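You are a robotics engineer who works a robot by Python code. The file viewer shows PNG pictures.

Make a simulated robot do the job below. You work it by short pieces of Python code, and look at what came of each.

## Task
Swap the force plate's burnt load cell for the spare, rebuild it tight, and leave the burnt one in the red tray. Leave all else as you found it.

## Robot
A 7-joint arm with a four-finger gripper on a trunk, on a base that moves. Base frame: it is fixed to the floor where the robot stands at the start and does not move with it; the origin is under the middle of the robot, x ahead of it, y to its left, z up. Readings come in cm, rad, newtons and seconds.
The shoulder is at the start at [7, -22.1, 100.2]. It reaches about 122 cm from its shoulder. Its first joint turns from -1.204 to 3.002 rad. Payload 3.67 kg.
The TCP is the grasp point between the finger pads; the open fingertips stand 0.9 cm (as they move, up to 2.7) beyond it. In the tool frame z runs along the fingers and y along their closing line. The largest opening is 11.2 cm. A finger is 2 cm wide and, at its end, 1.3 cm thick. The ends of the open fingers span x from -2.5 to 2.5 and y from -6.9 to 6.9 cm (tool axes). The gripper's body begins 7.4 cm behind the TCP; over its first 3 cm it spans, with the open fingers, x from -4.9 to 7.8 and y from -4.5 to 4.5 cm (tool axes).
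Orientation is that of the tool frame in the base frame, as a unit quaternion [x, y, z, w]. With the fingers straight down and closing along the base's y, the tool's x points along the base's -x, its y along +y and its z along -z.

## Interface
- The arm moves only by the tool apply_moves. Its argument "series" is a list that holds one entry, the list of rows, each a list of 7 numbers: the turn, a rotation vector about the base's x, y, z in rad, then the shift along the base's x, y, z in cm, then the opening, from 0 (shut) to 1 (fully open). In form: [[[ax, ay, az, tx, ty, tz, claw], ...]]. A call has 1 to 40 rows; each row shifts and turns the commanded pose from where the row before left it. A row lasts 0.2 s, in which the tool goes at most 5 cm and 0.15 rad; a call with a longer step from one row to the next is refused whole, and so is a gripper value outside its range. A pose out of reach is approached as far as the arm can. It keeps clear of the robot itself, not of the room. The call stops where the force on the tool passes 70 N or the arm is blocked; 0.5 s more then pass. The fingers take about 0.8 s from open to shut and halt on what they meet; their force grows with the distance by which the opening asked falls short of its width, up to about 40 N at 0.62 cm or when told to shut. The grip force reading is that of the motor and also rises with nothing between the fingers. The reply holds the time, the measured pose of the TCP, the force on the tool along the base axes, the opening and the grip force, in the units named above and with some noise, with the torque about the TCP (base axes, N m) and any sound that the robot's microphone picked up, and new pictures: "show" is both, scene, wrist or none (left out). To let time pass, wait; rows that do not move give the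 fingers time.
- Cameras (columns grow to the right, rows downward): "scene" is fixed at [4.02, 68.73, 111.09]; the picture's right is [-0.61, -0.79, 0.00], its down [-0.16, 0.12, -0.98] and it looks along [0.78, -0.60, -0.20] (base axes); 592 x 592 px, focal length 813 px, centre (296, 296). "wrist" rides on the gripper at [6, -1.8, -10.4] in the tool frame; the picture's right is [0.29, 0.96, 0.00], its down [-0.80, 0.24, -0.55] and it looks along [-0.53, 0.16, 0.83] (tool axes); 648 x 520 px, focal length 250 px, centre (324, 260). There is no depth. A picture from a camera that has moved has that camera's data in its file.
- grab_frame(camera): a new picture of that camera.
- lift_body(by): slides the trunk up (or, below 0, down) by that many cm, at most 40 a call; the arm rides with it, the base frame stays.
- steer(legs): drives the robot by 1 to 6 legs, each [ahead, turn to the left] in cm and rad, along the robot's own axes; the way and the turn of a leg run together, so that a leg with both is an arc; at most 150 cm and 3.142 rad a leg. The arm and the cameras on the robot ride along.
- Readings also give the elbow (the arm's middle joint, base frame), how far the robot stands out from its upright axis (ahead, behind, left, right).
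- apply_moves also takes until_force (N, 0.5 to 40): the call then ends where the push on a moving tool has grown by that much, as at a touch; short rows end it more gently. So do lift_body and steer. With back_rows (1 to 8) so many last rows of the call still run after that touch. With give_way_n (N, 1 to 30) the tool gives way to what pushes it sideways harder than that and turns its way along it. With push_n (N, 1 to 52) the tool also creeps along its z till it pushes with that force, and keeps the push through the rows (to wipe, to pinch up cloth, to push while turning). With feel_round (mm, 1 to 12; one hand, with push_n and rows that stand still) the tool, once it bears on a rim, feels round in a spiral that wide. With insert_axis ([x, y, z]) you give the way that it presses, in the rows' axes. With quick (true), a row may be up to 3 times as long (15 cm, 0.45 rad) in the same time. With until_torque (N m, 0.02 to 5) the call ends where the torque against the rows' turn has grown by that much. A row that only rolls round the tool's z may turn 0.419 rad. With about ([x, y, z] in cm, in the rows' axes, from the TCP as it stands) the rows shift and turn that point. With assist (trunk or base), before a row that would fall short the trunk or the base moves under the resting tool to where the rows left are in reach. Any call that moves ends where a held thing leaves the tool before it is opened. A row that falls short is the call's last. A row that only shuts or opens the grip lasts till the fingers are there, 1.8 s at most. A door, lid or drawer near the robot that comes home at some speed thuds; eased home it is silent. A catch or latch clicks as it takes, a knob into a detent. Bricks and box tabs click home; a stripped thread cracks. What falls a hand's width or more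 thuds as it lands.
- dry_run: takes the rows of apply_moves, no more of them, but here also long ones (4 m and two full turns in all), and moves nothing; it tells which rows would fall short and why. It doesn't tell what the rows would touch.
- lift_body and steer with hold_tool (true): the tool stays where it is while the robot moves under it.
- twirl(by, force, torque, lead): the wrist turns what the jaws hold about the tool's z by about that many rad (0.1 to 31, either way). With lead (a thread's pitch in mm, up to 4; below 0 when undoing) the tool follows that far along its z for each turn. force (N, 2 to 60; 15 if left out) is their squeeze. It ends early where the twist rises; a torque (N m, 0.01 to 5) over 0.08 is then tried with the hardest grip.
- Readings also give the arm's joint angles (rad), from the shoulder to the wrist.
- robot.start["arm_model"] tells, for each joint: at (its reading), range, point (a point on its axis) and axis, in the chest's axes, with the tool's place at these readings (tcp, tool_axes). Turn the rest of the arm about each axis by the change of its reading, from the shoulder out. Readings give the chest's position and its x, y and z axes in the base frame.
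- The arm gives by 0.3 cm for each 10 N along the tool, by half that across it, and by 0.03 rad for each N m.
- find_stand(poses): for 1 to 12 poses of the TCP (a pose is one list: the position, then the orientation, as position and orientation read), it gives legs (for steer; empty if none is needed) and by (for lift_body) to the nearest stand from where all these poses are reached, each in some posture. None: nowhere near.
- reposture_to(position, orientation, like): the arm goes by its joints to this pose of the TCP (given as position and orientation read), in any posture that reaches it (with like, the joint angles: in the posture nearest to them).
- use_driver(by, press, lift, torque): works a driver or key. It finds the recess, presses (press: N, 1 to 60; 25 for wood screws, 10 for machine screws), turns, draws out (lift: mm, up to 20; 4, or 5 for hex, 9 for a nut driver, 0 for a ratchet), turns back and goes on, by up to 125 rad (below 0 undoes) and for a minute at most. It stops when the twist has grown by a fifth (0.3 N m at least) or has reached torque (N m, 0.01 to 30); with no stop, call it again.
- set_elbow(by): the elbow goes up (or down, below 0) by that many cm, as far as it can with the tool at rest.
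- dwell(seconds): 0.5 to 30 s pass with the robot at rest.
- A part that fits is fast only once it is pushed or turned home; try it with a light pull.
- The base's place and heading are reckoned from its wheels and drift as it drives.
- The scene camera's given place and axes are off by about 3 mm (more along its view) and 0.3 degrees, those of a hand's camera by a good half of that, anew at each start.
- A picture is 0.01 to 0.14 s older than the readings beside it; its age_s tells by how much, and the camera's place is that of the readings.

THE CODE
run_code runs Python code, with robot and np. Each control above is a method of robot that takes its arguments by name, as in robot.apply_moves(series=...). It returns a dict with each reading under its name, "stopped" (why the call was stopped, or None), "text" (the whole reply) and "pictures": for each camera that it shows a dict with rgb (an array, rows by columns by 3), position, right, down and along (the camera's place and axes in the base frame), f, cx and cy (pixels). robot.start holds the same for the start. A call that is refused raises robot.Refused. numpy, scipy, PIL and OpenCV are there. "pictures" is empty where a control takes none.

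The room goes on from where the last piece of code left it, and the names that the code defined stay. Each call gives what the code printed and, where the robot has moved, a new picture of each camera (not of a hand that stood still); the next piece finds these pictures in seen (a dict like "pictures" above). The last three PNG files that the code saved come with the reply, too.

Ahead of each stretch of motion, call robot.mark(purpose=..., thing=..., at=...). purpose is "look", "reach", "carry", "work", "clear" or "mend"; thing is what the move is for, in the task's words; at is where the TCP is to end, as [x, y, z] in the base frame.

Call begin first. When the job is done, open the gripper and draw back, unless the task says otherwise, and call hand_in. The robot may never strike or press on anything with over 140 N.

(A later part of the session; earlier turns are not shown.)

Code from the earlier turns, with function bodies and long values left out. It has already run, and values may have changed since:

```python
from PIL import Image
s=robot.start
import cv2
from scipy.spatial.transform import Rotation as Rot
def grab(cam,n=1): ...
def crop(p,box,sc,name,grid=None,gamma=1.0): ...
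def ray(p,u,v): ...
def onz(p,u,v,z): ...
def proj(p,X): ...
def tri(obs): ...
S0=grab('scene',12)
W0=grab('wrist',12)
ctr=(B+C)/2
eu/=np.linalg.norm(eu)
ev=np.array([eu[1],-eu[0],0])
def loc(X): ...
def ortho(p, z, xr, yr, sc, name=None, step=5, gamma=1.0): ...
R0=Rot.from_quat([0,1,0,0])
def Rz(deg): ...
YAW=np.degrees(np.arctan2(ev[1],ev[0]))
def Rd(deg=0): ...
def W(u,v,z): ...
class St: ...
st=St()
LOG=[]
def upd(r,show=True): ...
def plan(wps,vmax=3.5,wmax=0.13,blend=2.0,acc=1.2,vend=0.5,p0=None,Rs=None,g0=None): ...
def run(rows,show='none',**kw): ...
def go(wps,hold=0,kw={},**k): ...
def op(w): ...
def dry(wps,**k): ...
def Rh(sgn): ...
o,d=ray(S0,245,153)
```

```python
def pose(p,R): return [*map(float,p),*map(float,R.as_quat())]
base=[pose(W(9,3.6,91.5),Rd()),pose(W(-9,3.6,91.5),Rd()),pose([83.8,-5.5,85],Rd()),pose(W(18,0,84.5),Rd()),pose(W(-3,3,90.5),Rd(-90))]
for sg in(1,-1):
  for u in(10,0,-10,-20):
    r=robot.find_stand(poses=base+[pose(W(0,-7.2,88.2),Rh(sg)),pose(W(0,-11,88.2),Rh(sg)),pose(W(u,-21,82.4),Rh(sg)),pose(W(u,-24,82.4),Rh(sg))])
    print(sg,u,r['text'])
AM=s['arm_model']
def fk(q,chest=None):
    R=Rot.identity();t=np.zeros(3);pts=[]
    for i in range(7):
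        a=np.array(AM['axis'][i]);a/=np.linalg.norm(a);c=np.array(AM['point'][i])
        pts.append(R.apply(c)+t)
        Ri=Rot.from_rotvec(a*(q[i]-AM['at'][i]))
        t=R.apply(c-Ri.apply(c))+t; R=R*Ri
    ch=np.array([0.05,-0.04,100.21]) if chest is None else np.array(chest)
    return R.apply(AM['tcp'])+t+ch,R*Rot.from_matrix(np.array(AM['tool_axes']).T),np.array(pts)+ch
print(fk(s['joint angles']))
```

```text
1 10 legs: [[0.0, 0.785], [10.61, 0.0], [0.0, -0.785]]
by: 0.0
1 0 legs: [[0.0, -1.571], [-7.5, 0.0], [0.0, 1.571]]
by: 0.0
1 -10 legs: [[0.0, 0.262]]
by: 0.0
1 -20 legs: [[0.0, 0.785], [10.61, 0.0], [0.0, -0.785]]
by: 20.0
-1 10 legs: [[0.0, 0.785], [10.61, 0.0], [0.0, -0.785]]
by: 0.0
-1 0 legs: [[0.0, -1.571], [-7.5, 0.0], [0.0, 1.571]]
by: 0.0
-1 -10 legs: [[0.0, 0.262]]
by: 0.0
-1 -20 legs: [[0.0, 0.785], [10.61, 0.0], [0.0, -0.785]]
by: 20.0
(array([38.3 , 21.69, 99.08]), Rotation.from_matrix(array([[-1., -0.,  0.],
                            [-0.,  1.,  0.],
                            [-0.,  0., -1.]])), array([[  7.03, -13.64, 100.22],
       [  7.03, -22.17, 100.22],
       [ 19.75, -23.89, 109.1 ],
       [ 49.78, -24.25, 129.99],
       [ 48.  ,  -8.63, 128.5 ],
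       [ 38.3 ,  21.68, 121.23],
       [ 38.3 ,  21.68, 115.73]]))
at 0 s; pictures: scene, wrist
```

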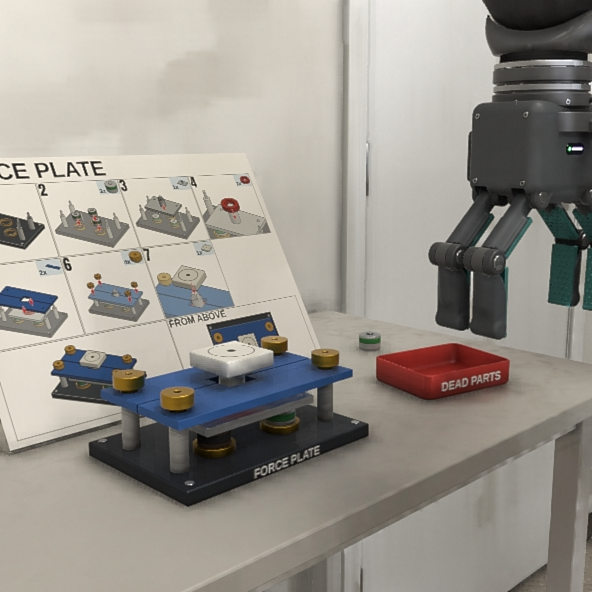

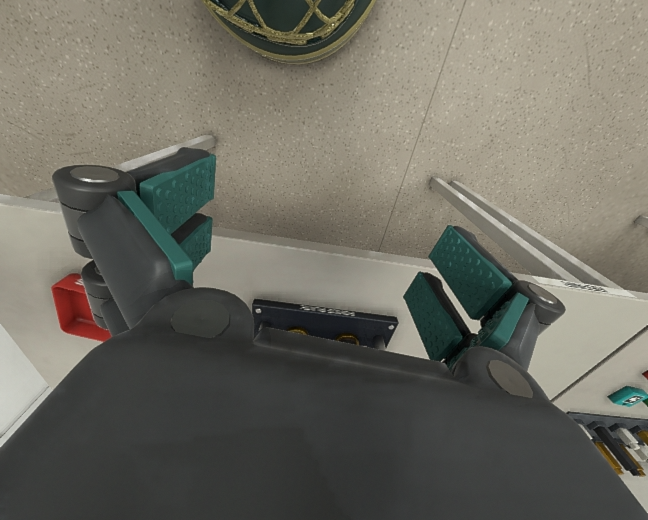

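```python
def dryT(wps,turn=0,back=0,up=0):
    Ri=Rot.from_rotvec([0,0,-turn])
    rows=[];pp,Rp=st.p,st.R
    for p,R in wps:
        p=Ri.apply(np.array(p)+[back,0,-up]);R=Ri*R
        rows.append([*map(float,(R*Rp.inv()).as_rotvec()),*map(float,p-pp),st.g]);pp,Rp=p,R
    t=robot.dry_run(series=[rows])['text']
    return 'OK' if t.startswith('every') else t[17:95]
top=[(W(0,0,99),Rd()),(W(9,3.6,91.5),Rd()),(W(20,6,93),Rd()),(W(20,6,84.5),Rd()),(W(24,0,84.5),Rd(-90)),(W(0,0,99),Rd()),([83.8,-5.5,95],Rd()),([83.8,-5.5,85],Rd())]
def hor(u,sg): return [(W(0,0,99),Rd()),(W(0,-13,97),Rd(-90*sg)),(W(0,-11,88.2),Rh(sg)),(W(0,-7.2,88.2),Rh(sg)),(W(0,-7.2,92),Rh(sg)),(W(u,-21,86),Rh(sg)),(W(u,-21,82.4),Rh(sg)),(W(u,-24,82.4),Rh(sg))]
for turn,back,up in[(0,0,10),(0,0,20),(0,0,30),(0.3,0,0),(0.3,0,10),(0.3,0,20),(0.5,0,0),(0.5,0,15),(0,8,0),(0,8,10),(0.3,8,0),(0.3,8,10)]:
    print((turn,back,up),'top',dryT(top,turn,back,up))
    for u in(0,-10): print('     hor',u,dryT(hor(u,1),turn,back,up))
```

```text
(0, 0, 10) top  row 3, 4, 5, 6 (row 3: joint 2 at its end (1 is at the shoulder); short by 2.
     hor 0  row 6, 7, 8 (row 6: joint 2, 6 at its end (1 is at the shoulder); short by 8.
     hor -10  row 6, 7, 8 (row 6: joint 2, 6 at its end (1 is at the shoulder); short by 8.
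(0, 0, 20) top  row 3, 4, 5, 6 (row 3: joint 2 at its end (1 is at the shoulder); short by 2.
     hor 0  row 6, 7, 8 (row 6: joint 2, 6 at its end (1 is at the shoulder); short by 11
     hor -10  row 6, 7, 8 (row 6: joint 2, 6 at its end (1 is at the shoulder); short by 13
(0, 0, 30) top  row 3, 4, 5, 6 (row 3: joint 2 at its end (1 is at the shoulder); short by 2.
     hor 0 OK
     hor -10 OK
(0.3, 0, 0) top OK
     hor 0  row 6, 7, 8 (row 6: the arm would meet the robot's body; short by 2.1 cm and 
     hor -10  row 6, 7, 8 (row 6: the arm would meet the robot's body; short by 1.5 cm and 
(0.3, 0, 10) top OK
     hor 0  row 6, 7, 8 (row 6: the arm would meet the robot's body; short by 5.1 cm and 
     hor -10  row 6, 7, 8 (row 6: the arm would meet the robot's body; short by 6.2 cm and 
(0.3, 0, 20) top OK
     hor 0  row 6, 7, 8 (row 6: joint 2, 6 at its end (1 is at the shoulder); short by 8.
     hor -10  row 6, 7, 8 (row 6: joint 2, 6 at its end (1 is at the shoulder); short by 9.
(0.5, 0, 0) top OK
     hor 0  row 7, 8 (row 7: the arm would meet the robot's body; short by 0.9 cm and 0.0
     hor -10  row 6, 7, 8 (row 6: joint 4 at its end (1 is at the shoulder); short by 6.7 c
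(0.5, 0, 15) top OK
     hor 0  row 6, 7, 8 (row 6: joint 2, 6 at its end (1 is at the shoulder); short by 3.
     hor -10  row 6, 7, 8 (row 6: joint 2, 6 at its end (1 is at the shoulder); short by 4.
(0, 8, 0) top  row 3, 4, 5, 6 (row 3: joint 2 at its end (1 is at the shoulder); short by 6.
     hor 0  row 8 (row 8: joint 2, 6 at its end (1 is at the shoulder); short by 0.9 cm a
     hor -10 OK
(0, 8, 10) top  row 3, 4, 5, 6 (row 3: joint 2 at its end (1 is at the shoulder); short by 5.
     hor 0 OK
     hor -10 OK
(0.3, 8, 0) top OK
     hor 0 OK
     hor -10 OK
(0.3, 8, 10) top OK
     hor 0  row 8 (row 8: joint 2, 6 at its end (1 is at the shoulder); short by 1.6 cm a
     hor -10  row 8 (row 8: joint 2, 6 at its end (1 is at the shoulder); short by 1.2 cm a
at 0 s; pictures: scene, wrist
```

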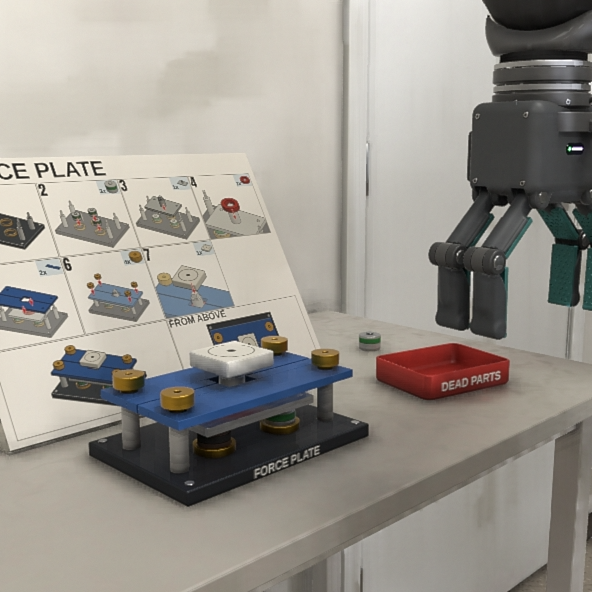

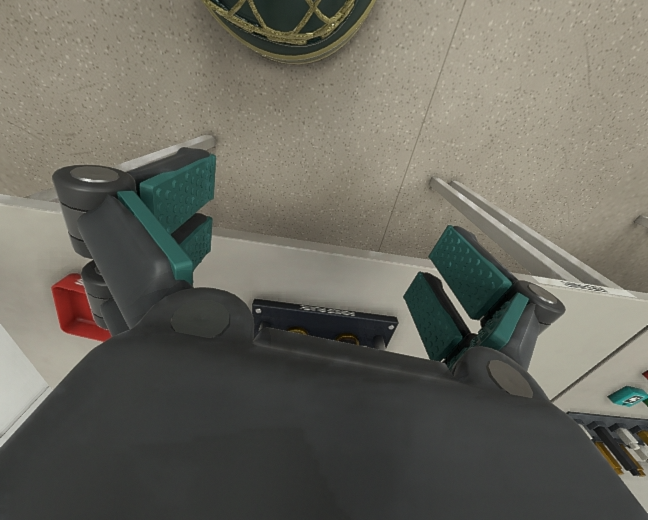

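```python
def dryA(wps,dist,turn,up=0):
    off=dist*np.array([np.sin(turn)/turn,(1-np.cos(turn))/turn,0])
    return dryT([(np.array(p)-off,R) for p,R in wps],turn,0,up)
top=[(W(0,0,99),Rd()),(W(9,3.6,91.5),Rd()),(W(22,8,93),Rd()),(W(22,8,84.5),Rd()),(W(27,0,84.5),Rd(-90)),(W(0,0,99),Rd()),([83.8,-5.5,98],Rd()),([83.8,-5.5,85],Rd())]
def hor(u,sg,vv=-27): return [(W(0,0,99),Rd()),(W(0,-13,97),Rd(-90*sg)),(W(0,-11,88.2),Rh(sg)),(W(0,-7.2,88.2),Rh(sg)),(W(0,-7.2,92),Rh(sg)),(W(u,-21,86),Rh(sg)),(W(u,-21,82.4),Rh(sg)),(W(u,vv,82.4),Rh(sg)),(W(u,-18,92),Rd(-90*sg))]
for dist,turn in[(-10,0.3),(-10,0.45),(-13,0.45),(-13,0.6),(-16,0.6),(-10,0.6)]:
    print((dist,turn),'top',dryA(top,dist,turn))
    for u,sg in((0,1),(0,-1),(-8,1)): print('     hor',u,sg,dryA(hor(u,sg),dist,turn))
print(robot.dry_run(series=[[[0,0,0,1,0,0,1]]]).keys())
```

```text
(-10, 0.3) top OK
     hor 0 1 OK
     hor 0 -1  row 2, 3 (row 2: joint 6, 7 at its end (1 is at the shoulder); short by 0.9 c
     hor -8 1 OK
(-10, 0.45) top OK
     hor 0 1 OK
     hor 0 -1  row 3 (row 3: joint 6, 7 at its end (1 is at the shoulder); short by 8.8 cm a
     hor -8 1 OK
(-13, 0.45) top OK
     hor 0 1 OK
     hor 0 -1  row 2, 3 (row 2: joint 6, 7 at its end (1 is at the shoulder); short by 1.0 c
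     hor -8 1 OK
(-13, 0.6) top OK
     hor 0 1 OK
     hor 0 -1  row 3 (row 3: joint 6, 7 at its end (1 is at the shoulder); short by 9.0 cm a
     hor -8 1  row 9 (row 9: joint 4 at its end (1 is at the shoulder); short by 11.5 cm and
(-16, 0.6) top OK
     hor 0 1 OK
     hor 0 -1  row 2, 3 (row 2: joint 6, 7 at its end (1 is at the shoulder); short by 0.9 c
     hor -8 1 OK
(-10, 0.6) top OK
     hor 0 1 OK
     hor 0 -1 OK
     hor -8 1  row 9 (row 9: joint 4, 6 at its end (1 is at the shoulder); short by 13.2 cm 
dict_keys(['stopped', 'text', 'every row is in reach', 'pictures'])
at 0 s; pictures: scene, wrist
```

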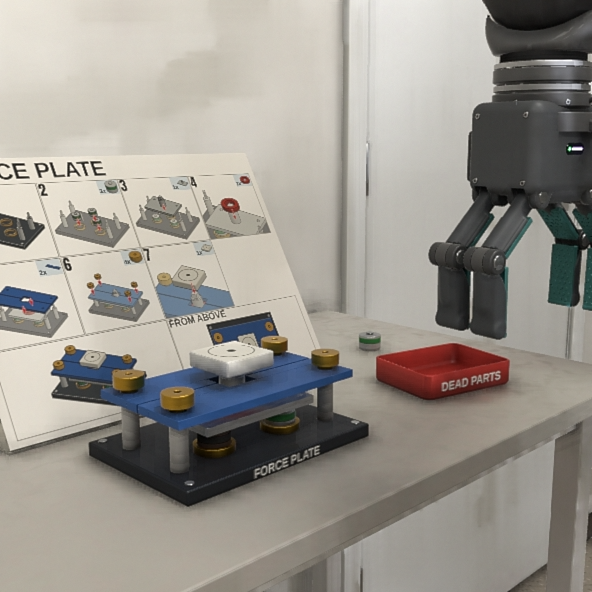

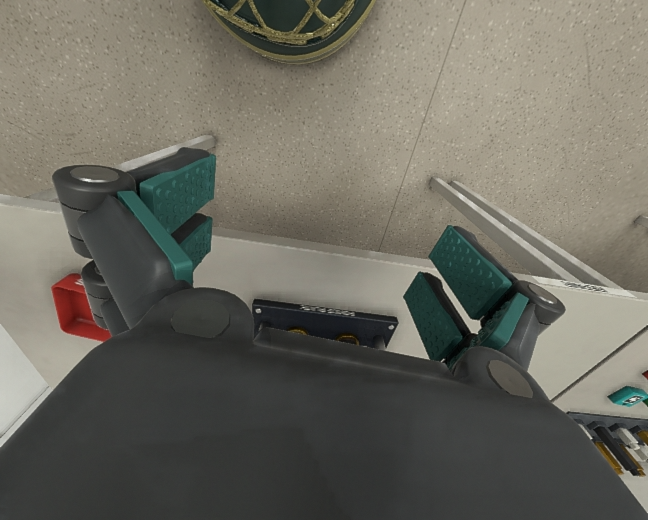

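```python
robot.mark(purpose='reach',thing='force plate top pad',at=list(map(float,W(0,0,98.5))))
r=upd(robot.steer(legs=[[-11,0.42]],hold_tool=True))
print(r['robot x, y, heading'],r['elbow'],r['chest position'])
W1=grab('wrist',8)
if not r['stopped']:
    r=go([(W(0,0,98.5),Rd(),op(8))])
    print(r['elbow'],r['chest position'])
    W2=grab('wrist',10);S2=grab('scene',10)
    crop(W2,(150,130,510,380),4,'a.png',20)
    crop(W1,(240,280,410,360),8,'b.png',10,0.8)
```

```text
t 4.3 p [38.19 21.78 99.05] loc [ -3.99 -27.91  99.05] rot [ 0.13 -0.22 -6.67] F [0.5, 0.7, -0.2] T [-0.01, -0.01, -0.01] w 11.17 gf 0.0 
   q [2.168, 0.529, 1.375, 2.077, 2.075, 1.435, -1.257] stop None []
[-10.78, -1.73, 0.424] [49.71, -24.67, 125.83] [-10.73, -2.35, 100.26]
t 7.1 p [65.5  28.9  98.47] loc [-0.09  0.04 98.47] rot [-0.02  0.34 -0.13] F [0.2, 0.6, 0.1] T [0.0, 0.0, 0.02] w 8.04 gf 0.1 
   q [2.002, 0.417, 1.311, 1.424, 1.976, 1.557, -1.881] stop None ["joints allow a turn about the tool's z of: [5.236, -1.047]"]
[52.64, -17.49, 119.55] [-10.72, -2.33, 100.26]
at 7 s; pictures: scene, wrist, a.png, b.png
```

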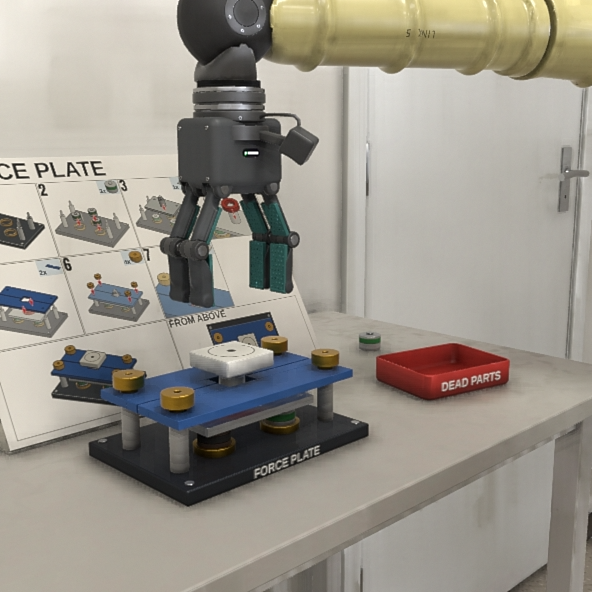

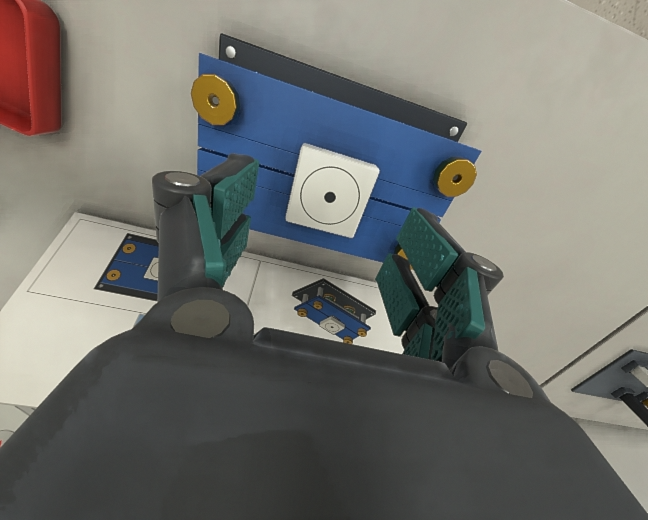

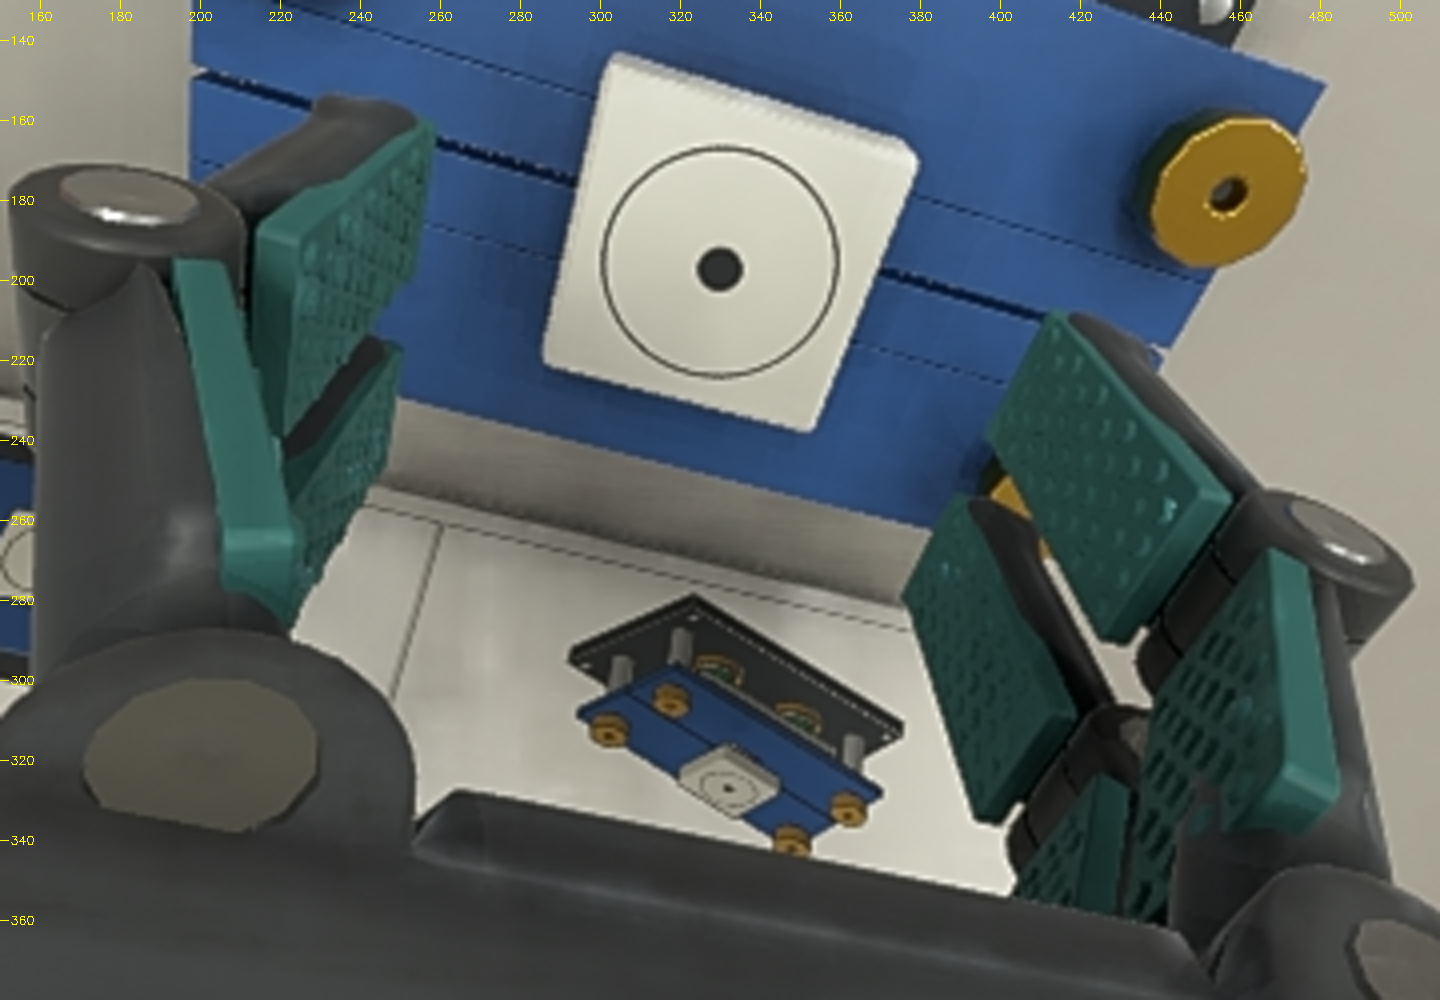

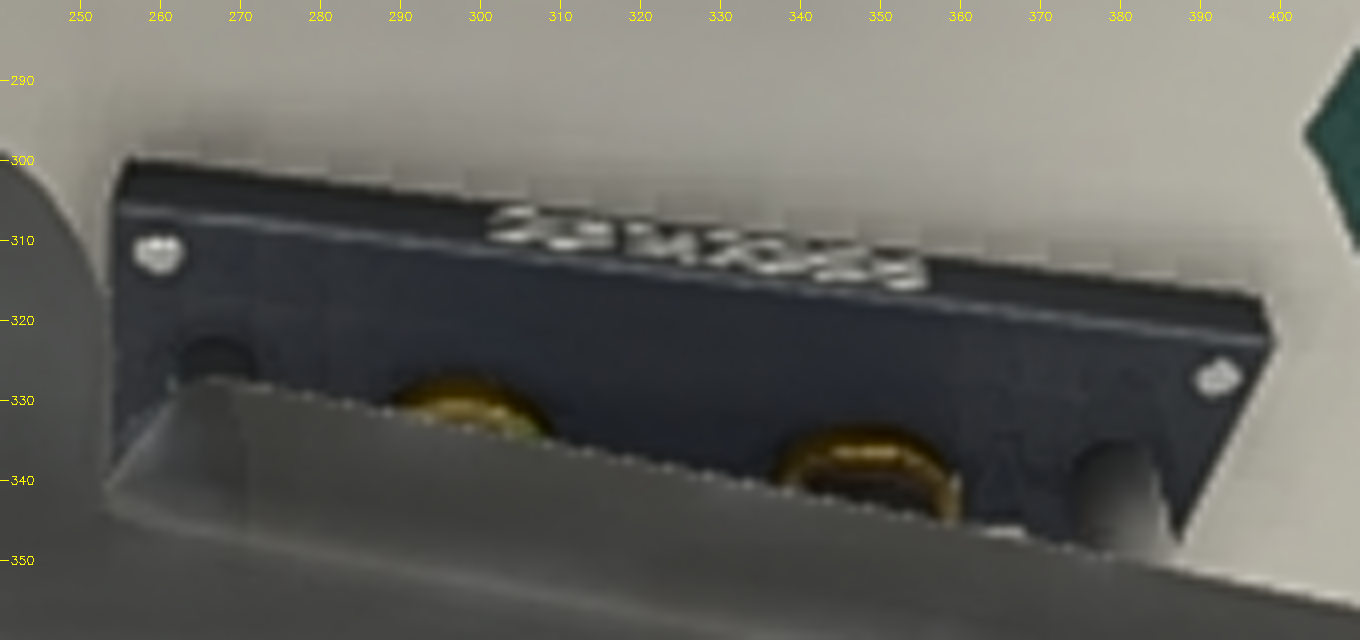

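```python
crop(W2,(180,20,340,180),8,'a.png',10)
crop(W2,(340,100,500,300),7,'b.png',10)
crop(S2,(150,170,320,320),8,'c.png',10,0.7)
print({k:v for k,v in S2.items() if k!='rgb'});print({k:v for k,v in W2.items() if k!='rgb'})
r=robot.grab_frame(camera='wrist');print(r['text'],r['taken'])
```

```text
{'position': array([  4.02,  68.73, 111.09]), 'right': array([-0.61, -0.79,  0.  ]), 'down': array([-0.16,  0.12, -0.98]), 'along': array([ 0.78, -0.6 , -0.2 ]), 'f': 813.3, 'cx': 296.0, 'cy': 296.0, 'age_s': 0.019}
{'position': array([ 59.79,  26.4 , 108.91]), 'right': array([-0.4 ,  0.92,  0.  ]), 'down': array([0.77, 0.33, 0.55]), 'along': array([ 0.51,  0.22, -0.83]), 'f': 250.3, 'cx': 324.0, 'cy': 260.0, 'age_s': 0.031}
taken
at 7 s; pictures: a.png, b.png, c.png
```

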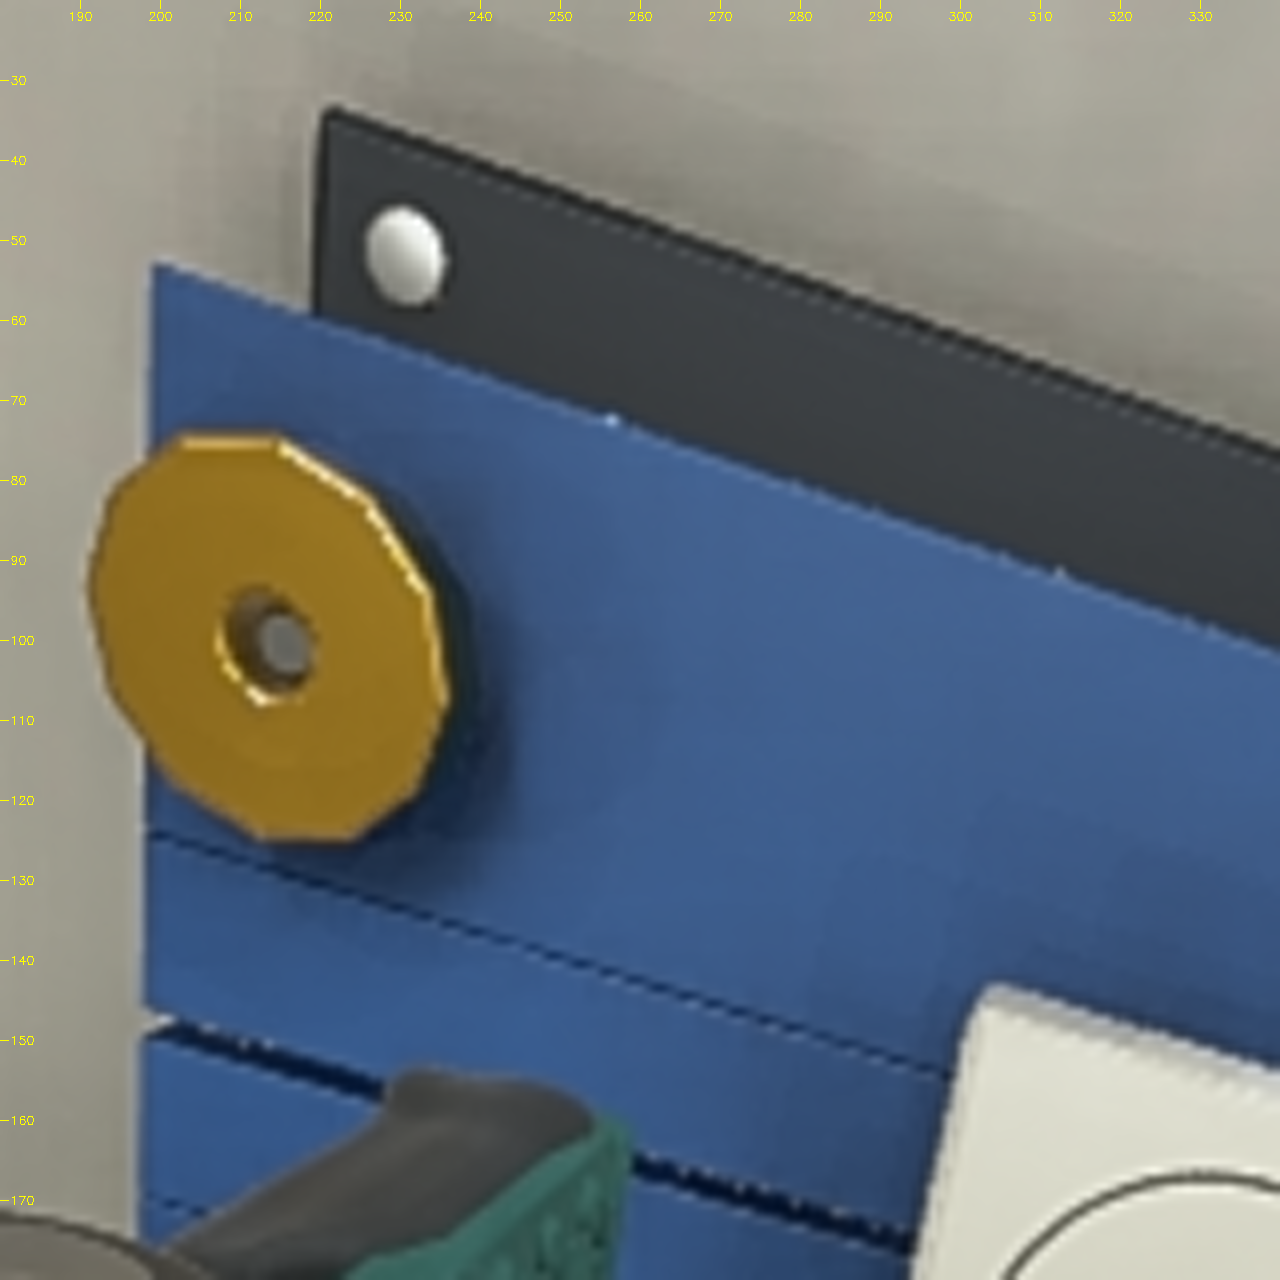

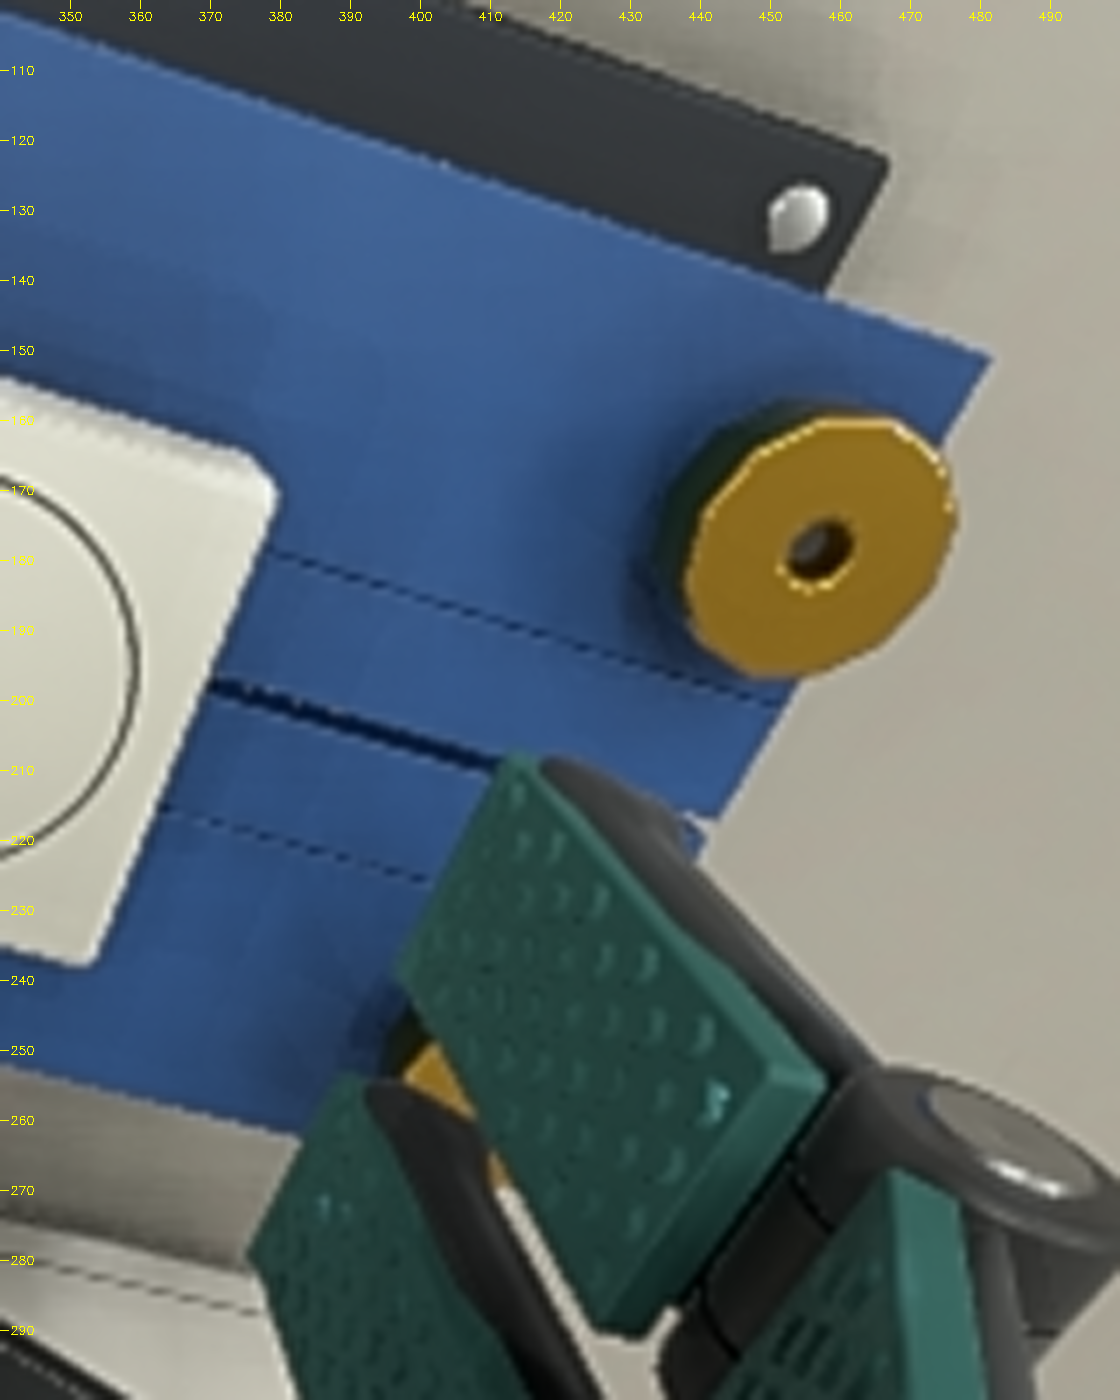

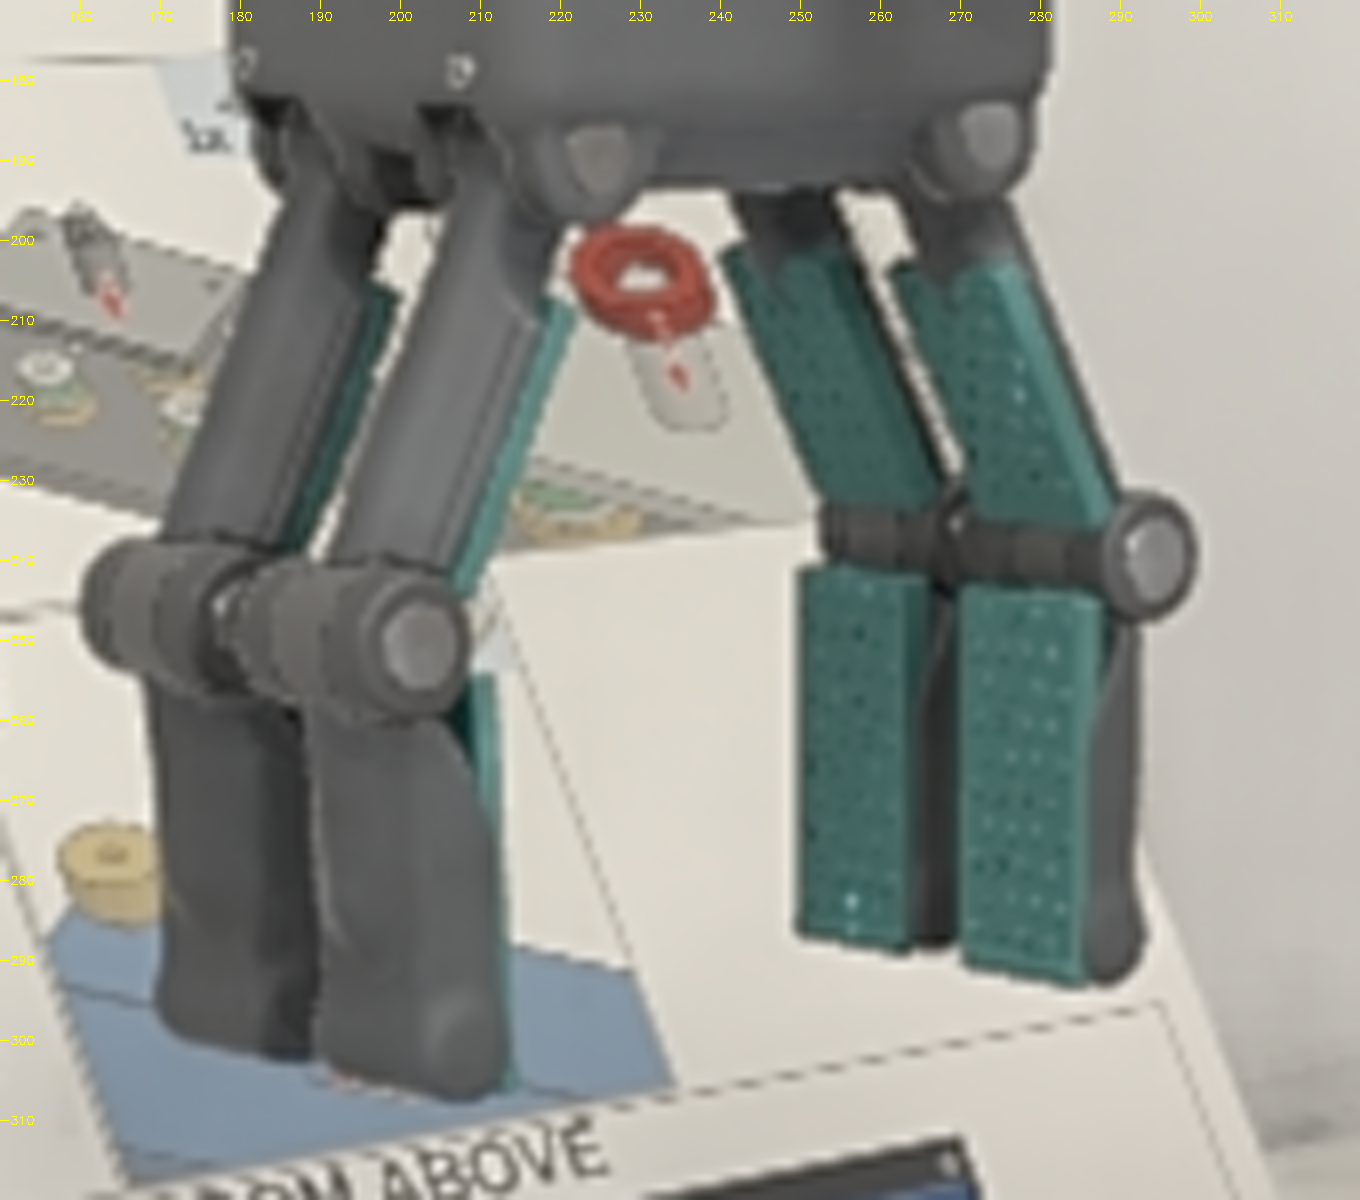

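```python
from scipy.optimize import least_squares
# nominal wrist mount in the tool frame
def camR(p): return np.c_[p['right'],p['down'],p['along']]
def ortn(M): 
    U,_,Vt=np.linalg.svd(M); return U@Vt
Rt=st.R.as_matrix()
print(Rt.T@(W2['position']-st.p), Rt.T@camR(W2))
R_s=Rot.from_quat(s['orientation']).as_matrix(); pw=s['pictures']['wrist']
print(R_s.T@(pw['position']-np.array(s['position'])), R_s.T@camR(pw))
print(W0['position'],W1['position'],[robot.grab_frame(camera='wrist')['pictures']['wrist']['position'] for i in range(4)])
for i in range(3):
    q=robot.grab_frame(camera='wrist')['pictures']['wrist']; print(np.array2string(camR(q).ravel(),precision=4))
print(np.array2string(st.R.as_quat(),precision=4), st.last['orientation'])
crop(W2,(190,140,270,300),8,'a.png',10,0.8)
crop(W2,(370,195,560,410),6,'b.png',10,0.8)
```

```text
[  6.02  -1.83 -10.4 ] [[ 0.29 -0.8  -0.53]
 [ 0.96  0.24  0.16]
 [ 0.   -0.56  0.83]]
[  6.08  -1.9  -10.46] [[ 0.29 -0.8  -0.53]
 [ 0.96  0.24  0.16]
 [-0.   -0.55  0.83]]
[ 32.29  19.79 109.41] [ 32.09  19.93 109.43] [array([ 59.79,  26.4 , 108.91]), array([ 59.79,  26.4 , 108.91]), array([ 59.79,  26.4 , 108.91]), array([ 59.79,  26.4 , 108.91])]
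[-0.3964  0.7665  0.5054  0.9181  0.3298  0.2199  0.0019  0.5511 -0.8344]
[-0.3964  0.7665  0.5054  0.9181  0.3298  0.2199  0.0019  0.5511 -0.8344]
[-0.3964  0.7665  0.5054  0.9181  0.3298  0.2199  0.0019  0.5511 -0.8344]
[-0.057   0.9984  0.     -0.003 ] [-0.057, 0.998, 0.0, -0.003]
at 7 s; pictures: a.png, b.png
```

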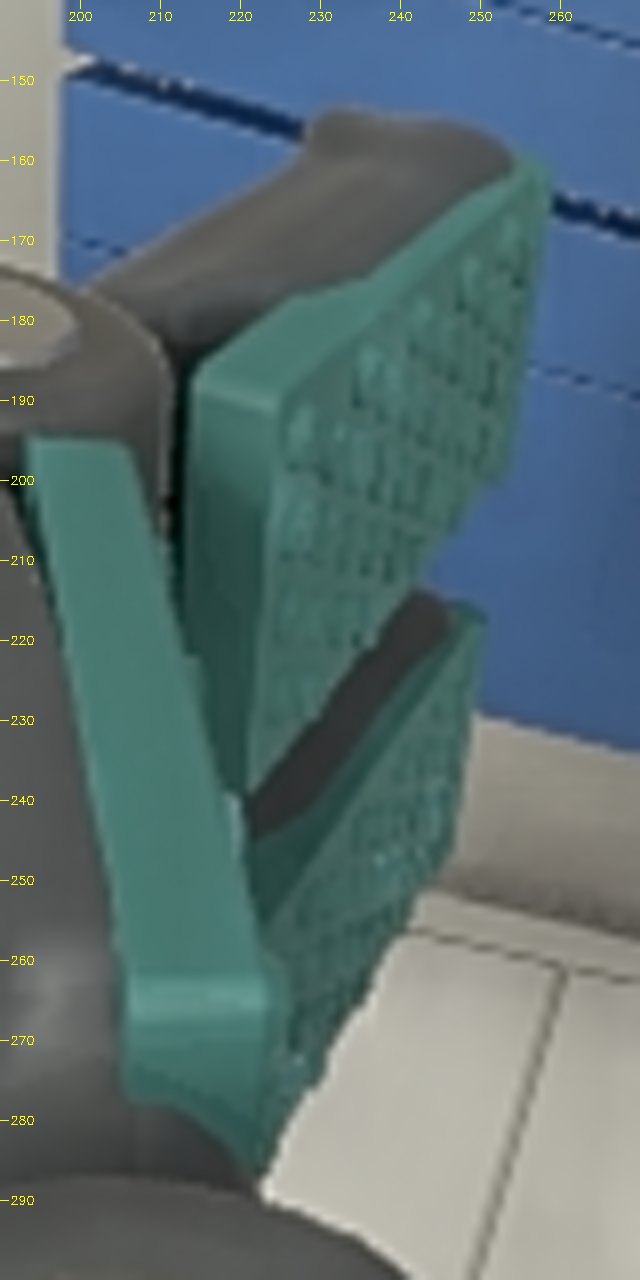

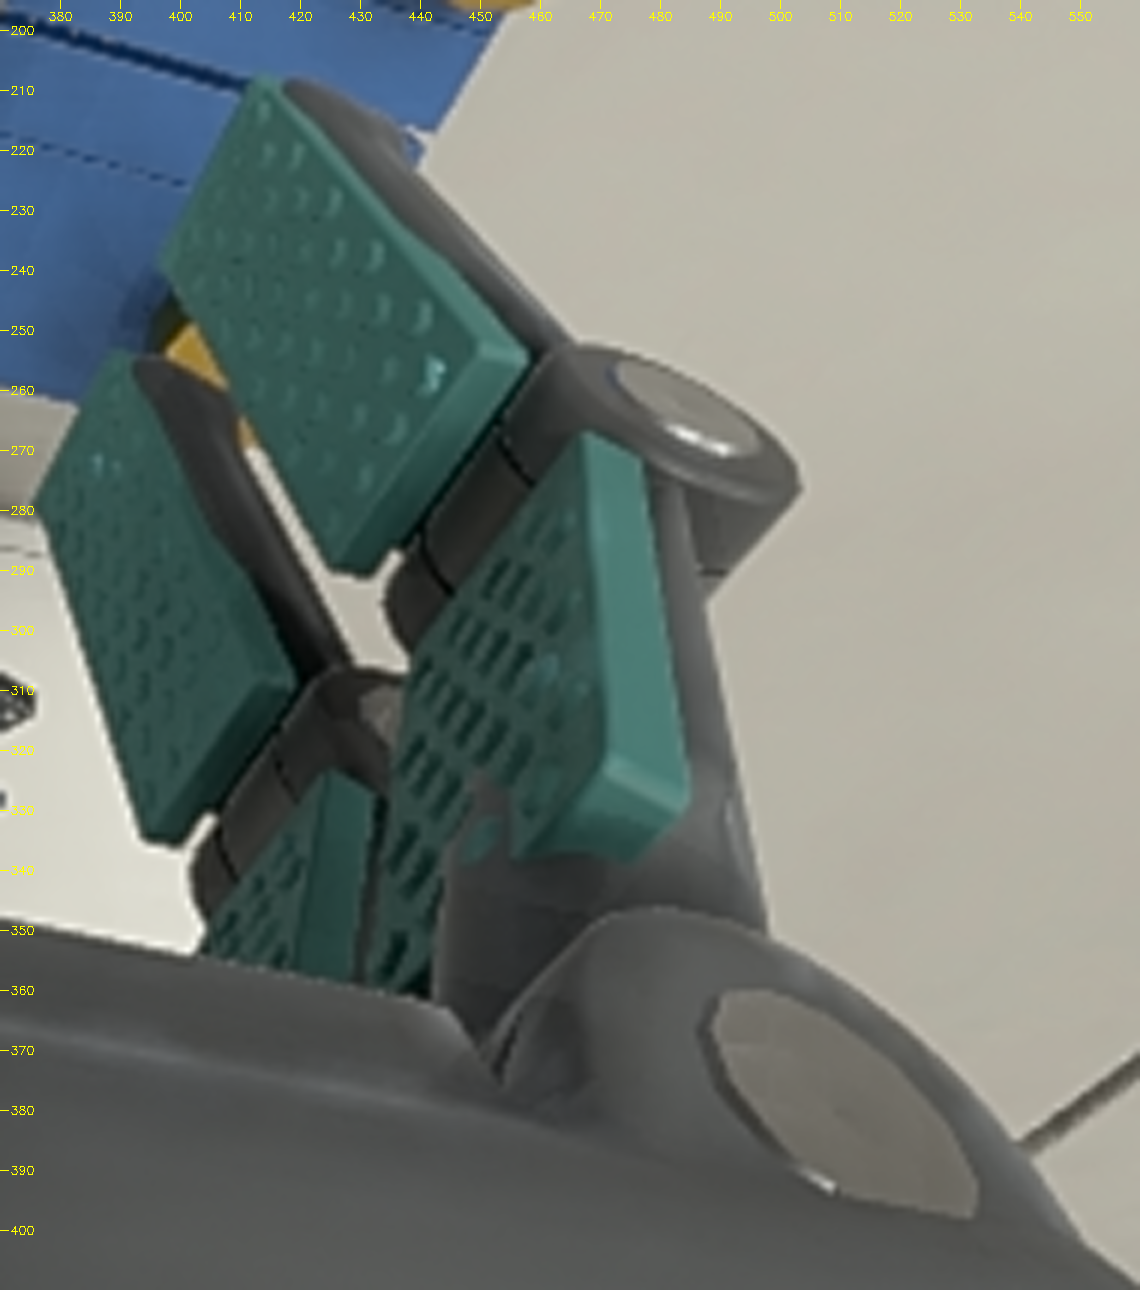

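```python
PAIRS=[(np.array(s['position']),Rot.from_quat(s['orientation']),s['pictures']['wrist']),(np.array(LOG[0]['position']),Rot.from_quat(LOG[0]['orientation']),W1),(st.p.copy(),st.R,W2)]
def mount():
    ts=[R.inv().apply(c['position']-p) for p,R,c in PAIRS]; Rs=Rot.concatenate([R.inv()*Rot.from_matrix(ortn(camR(c))) for p,R,c in PAIRS])
    return np.mean(ts,0),Rs.mean(),np.std(ts,0)
Mt,MR,sd=mount(); print(Mt,sd)
def toolpose(c):
    R=Rot.from_matrix(ortn(camR(c)))*MR.inv(); return c['position']-R.apply(Mt),R
PR=dict(wx=(0,.18),wy=(0,.18),wz=(0,.18),wa=(0,.004),wb=(0,.004),wc=(0,.004),
        sx=(0,.35),sy=(0,.35),sz=(0,.35),sa=(0,.006),sb=(0,.006),sc=(0,.006),
        ox=(0,.2),oy=(0,.2),oa=(0,.005),
        X=(65.45,2),Y=(29,2),yaw=(np.radians(6.67),.1),
        su=(10,1),sv=(6.5,1),szz=(83.35,1),bu=(11,1),bv=(7.5,1),bz=(83.2,1),tz=(82,1),
        nu=(9,1),nv=(3.6,1),nz=(90.1,1),cu=(10.5,1),cv=(5.9,1),cz=(88.5,1),cz0=(87.8,1),pz=(91.25,1),pu=(0,.05),pv=(0,.05),
        fz8=(2,1),fy8=(4.02,.08),fx1=(2.4,.2),fx0=(.5,.2),kx=(2.7,.5),ky8=(5,1),kz8=(-2.5,1),px=(3,1),py=(2.7,1),pzz=(-7.2,1))
def cam_fix(c,P,kind=None):
    kind=kind or ('scene' if c['f']>500 else 'wrist')
    q=dict(c); Rm=ortn(camR(c))
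    if kind=='scene':
        q['position']=c['position']+np.array([P['sx'],P['sy'],P['sz']]); Rm=Rot.from_rotvec([P['sa'],P['sb'],P['sc']]).as_matrix()@Rm
    else:
        p,R=toolpose(c); q['position']=c['position']+R.apply([P['wx'],P['wy'],P['wz']]); Rm=Rot.from_rotvec(R.apply([P['wa'],P['wb'],P['wc']])).as_matrix()@Rm
        if c.get('pre'):
            D=Rot.from_rotvec([0,0,P['oa']]); q['position']=D.apply(q['position'])+[P['ox'],P['oy'],0]; Rm=D.as_matrix()@Rm
    q['right'],q['down'],q['along']=Rm.T; return q
W0['pre']=True
def PW(P,u,v,z):
    c,s_=np.cos(P['yaw']),np.sin(P['yaw']); return np.array([P['X']-u*s_+v*c,P['Y']+u*c+v*s_,z])
def TW(c,x,y,z): p,R=toolpose(c); return p+R.apply([x,y,z])
OBS=[]
def ob(c,uv,fn,sig=0.4): OBS.append((c,np.array(uv,float),fn,sig))
scr=lambda a,b:(lambda P:PW(P,a*P['su'],b*P['sv'],P['szz']))
bas=lambda a,b,k='bz':(lambda P:PW(P,a*P['bu'],b*P['bv'],P[k]))
nut=lambda a,b:(lambda P:PW(P,a*P['nu'],b*P['nv'],P['nz']))
cov=lambda a,b,k='cz':(lambda P:PW(P,a*P['cu'],b*P['cv'],P[k]))
padc=lambda P:PW(P,P['pu'],P['pv'],P['pz'])
for uv,fn in [((189.3,483),scr(1,-1)),((355,422),scr(-1,-1)),((102.3,440.6),scr(1,1)),((177.2,391.3),nut(1,-1)),((128.7,373.7),nut(1,1)),((325.2,351.8),nut(-1,-1)),((274.5,339),nut(-1,1)),((231.3,350.5),padc)]: ob(S0,uv,fn,.35)
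for uv,fn in [((188,491.5),bas(1,-1)),((188,506.3),bas(1,-1,'tz')),((368.3,424),bas(-1,-1)),((368.3,435.3),bas(-1,-1,'tz')),((89,443.5),bas(1,1)),((89.5,455),bas(1,1,'tz')),
              ((101,389.5),cov(1,1)),((179,422.5),cov(1,-1)),((352.5,369.5),cov(-1,-1)),((179,430.5),cov(1,-1,'cz0')),((352.5,376.5),cov(-1,-1,'cz0')),((101.3,397),cov(1,1,'cz0')),((137.7,405),cov(1,0)),((308,358.7),cov(-1,0))]: ob(S0,uv,fn,.7)
ob(W0,(391.2,327.3),scr(1,-1));ob(W0,(258.3,310.8),scr(-1,-1))
ob(W1,(392.2,327.2),scr(1,-1));ob(W1,(259.8,311.7),scr(-1,-1))
for uv,fn in [((230.7,52),scr(-1,-1)),((454,131),scr(1,-1)),((213.3,100.6),nut(-1,-1)),((456.7,179),nut(1,-1)),((330,197.3),padc)]: ob(W2,uv,fn,.35)
for uv,fn in [((199,52.6),cov(-1,-1)),((481.7,151),cov(1,-1)),((197.8,147.7),cov(-1,0)),((441.8,218.5),cov(1,0))]: ob(W2,uv,fn,.7)
fing=lambda sx,k,sy:(lambda P:TW(W2,sx*P[k],sy*P['fy8'],P['fz8']))
for c,uv,fn in [(S2,(249.7,287),fing(-1,'fx1',-1)),(S2,(263,288.7),fing(-1,'fx0',-1)),(S2,(270.3,290.7),fing(1,'fx0',-1)),(S2,(285,293),fing(1,'fx1',-1)),(S2,(214.3,306),fing(1,'fx1',1)),
   (W2,(411.3,208.7),fing(1,'fx1',1)),(W2,(396.3,239),fing(1,'fx0',1)),(W2,(388,254),fing(-1,'fx0',1)),(W2,(375.3,279),fing(-1,'fx1',1)),
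   (W2,(259,161),fing(1,'fx1',-1)),(W2,(253.7,199),fing(1,'fx0',-1)),(W2,(250.8,216.5),fing(-1,'fx0',-1)),(W2,(246.7,245.5),fing(-1,'fx1',-1))]: ob(c,uv,fn,.8)
kn=lambda sy:(lambda P:TW(W2,P['kx'],sy*P['ky8'],P['kz8']))
pr=lambda sy:(lambda P:TW(W2,P['px'],sy*P['py'],P['pzz']))
for c,uv,fn in [(S2,(202.3,251.2),kn(1)),(S2,(294.3,239.2),kn(-1)),(S2,(225,189.7),pr(1)),(S2,(273.8,187.5),pr(-1)),(W2,(182.3,179),kn(-1)),(W2,(484.5,263.5),kn(1))]: ob(c,uv,fn,.7)
def solve(verbose=True):
    global PP
    K=list(PR); x0=np.array([PR[k][0] for k in K],float); sg=np.array([PR[k][1] for k in K],float)
    def res(x):
        P=dict(zip(K,x0+x*sg)); cache={}; out=[]
        for c,uv,fn,sig in OBS:
            if id(c) not in cache: cache[id(c)]=cam_fix(c,P)
            out+=list((proj(cache[id(c)],fn(P))-uv)/sig)
        return np.r_[out,x]
    o=least_squares(res,np.zeros(len(K)),loss='soft_l1',f_scale=2.0)
    C=np.linalg.inv(o.jac.T@o.jac); PP=dict(zip(K,x0+o.x*sg))
    if verbose:
        print('  '.join('%s %.3f(%.3f)'%(k,PP[k],np.sqrt(C[i,i])*sg[i]) for i,k in enumerate(K)))
        print('res',np.round([np.linalg.norm(o.fun[2*i:2*i+2])*OBS[i][3] for i in range(len(OBS))],1))
solve()
```

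```text
[  6.05  -1.85 -10.42] [0.02 0.03 0.02]
wx -0.086(0.037)  wy 0.010(0.029)  wz -0.051(0.149)  wa 0.002(0.002)  wb -0.001(0.002)  wc 0.001(0.001)  sx 0.042(0.212)  sy -0.000(0.171)  sz -0.298(0.189)  sa -0.000(0.001)  sb -0.003(0.002)  sc 0.003(0.002)  ox 0.024(0.099)  oy 0.127(0.158)  oa 0.004(0.003)  X 65.446(0.040)  Y 29.277(0.027)  yaw 0.124(0.002)  su 10.024(0.027)  sv 6.508(0.031)  szz 83.400(0.159)  bu 10.906(0.043)  bv 7.420(0.048)  bz 83.199(0.165)  tz 82.014(0.165)  nu 8.811(0.027)  nv 3.595(0.023)  nz 90.117(0.155)  cu 10.365(0.034)  cv 5.797(0.033)  cz 88.468(0.157)  cz0 87.772(0.159)  pz 91.244(0.157)  pu 0.005(0.024)  pv -0.004(0.030)  fz8 2.111(0.155)  fy8 4.070(0.022)  fx1 2.447(0.027)  fx0 0.523(0.024)  kx 2.641(0.034)  ky8 5.357(0.035)  kz8 -2.798(0.154)  px 2.620(0.081)  py 2.795(0.057)  pzz -7.727(0.157)
res [0.2 0.1 0.3 0.3 0.1 0.1 0.1 0.  0.8 0.1 0.2 0.5 1.  0.3 0.5 0.7 0.1 0.3 0.  0.4 0.2 1.9 0.  0.  0.3 0.4 0.1 0.1 0.2 0.4 0.  0.3 0.4 0.4 0.4 0.8 0.8
 0.6 1.4 0.3 1.1 0.4 0.7 1.  0.7 0.4 0.3 0.7 0.4 0.6 0.4 0.4 0.3 0.2]
at 7 s; pictures: none, as the robot has not moved
```

```python
def setframe():
    global ctr,eu,ev,YAW
    ctr=np.array([PP['X'],PP['Y'],0]); YAW=np.degrees(PP['yaw']); ev=np.array([np.cos(PP['yaw']),np.sin(PP['yaw']),0]); eu=np.array([-ev[1],ev[0],0])
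setframe()
def tip(w): return -2.82+np.sqrt(30.8-(w/2-1.46)**2)
def F(c): return cam_fix(c,PP)
def lortho(c,z,ur,vr,sc,name=None,step=1,gamma=1.0,marks=(),fix=True):
    p=F(c) if fix else c
    vs=np.arange(vr[1],vr[0],-1/sc)-0.5/sc; us=np.arange(ur[1],ur[0],-1/sc)-0.5/sc
    V,U=np.meshgrid(vs,us,indexing='ij')
    P=ctr+U[...,None]*eu+V[...,None]*ev+np.array([0,0,z])
    uv=proj(p,P); w=(P-p['position'])@p['along']; uv[w<=0]=-100
    a=cv2.remap(p['rgb'].astype(np.float32),(uv[...,0]-.5).astype(np.float32),(uv[...,1]-.5).astype(np.float32),cv2.INTER_CUBIC)
    a=np.clip(a,0,255); a=(255*(a/255)**gamma).astype(np.uint8).copy()
    if step:
        for v in np.arange(np.ceil(vr[0]/step)*step,vr[1],step):
            r=int(round((vr[1]-v)*sc)); cv2.putText(a,'%g'%v,(2,r+4),0,0.4,(255,255,0),1)
            for u in np.arange(np.ceil(ur[0]/step)*step,ur[1],step):
                cc=int(round((ur[1]-u)*sc)); cv2.circle(a,(cc,r),1,(255,0,255),-1)
        for u in np.arange(np.ceil(ur[0]/step)*step,ur[1],step):
            cc=int(round((ur[1]-u)*sc)); cv2.putText(a,'%g'%u,(cc-6,12),0,0.4,(255,255,0),1)
    for u,v,rad in marks:
        cv2.circle(a,(int((ur[1]-u)*sc*16),int((vr[1]-v)*sc*16)),int(rad*sc*16),(0,255,0),1,cv2.LINE_AA,4)
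    if name: Image.fromarray(a).save(name)
    return a
lortho(W2,91.24,(-4,4),(-4,4),100,'a.png')
a=lortho(W2,90.12,(6.5,11),(-6,-1.5),150,marks=[(8.81,-3.6,1.4)]);b=lortho(W2,90.12,(-11,-6.5),(-6,-1.5),150,marks=[(-8.81,-3.6,1.4)])
Image.fromarray(np.hstack([a,b])).save('b.png')
lortho(W2,82,(-35,45),(-22,18),18,'c.png',5)
```

```text
at 7 s; pictures: a.png, b.png, c.png
```

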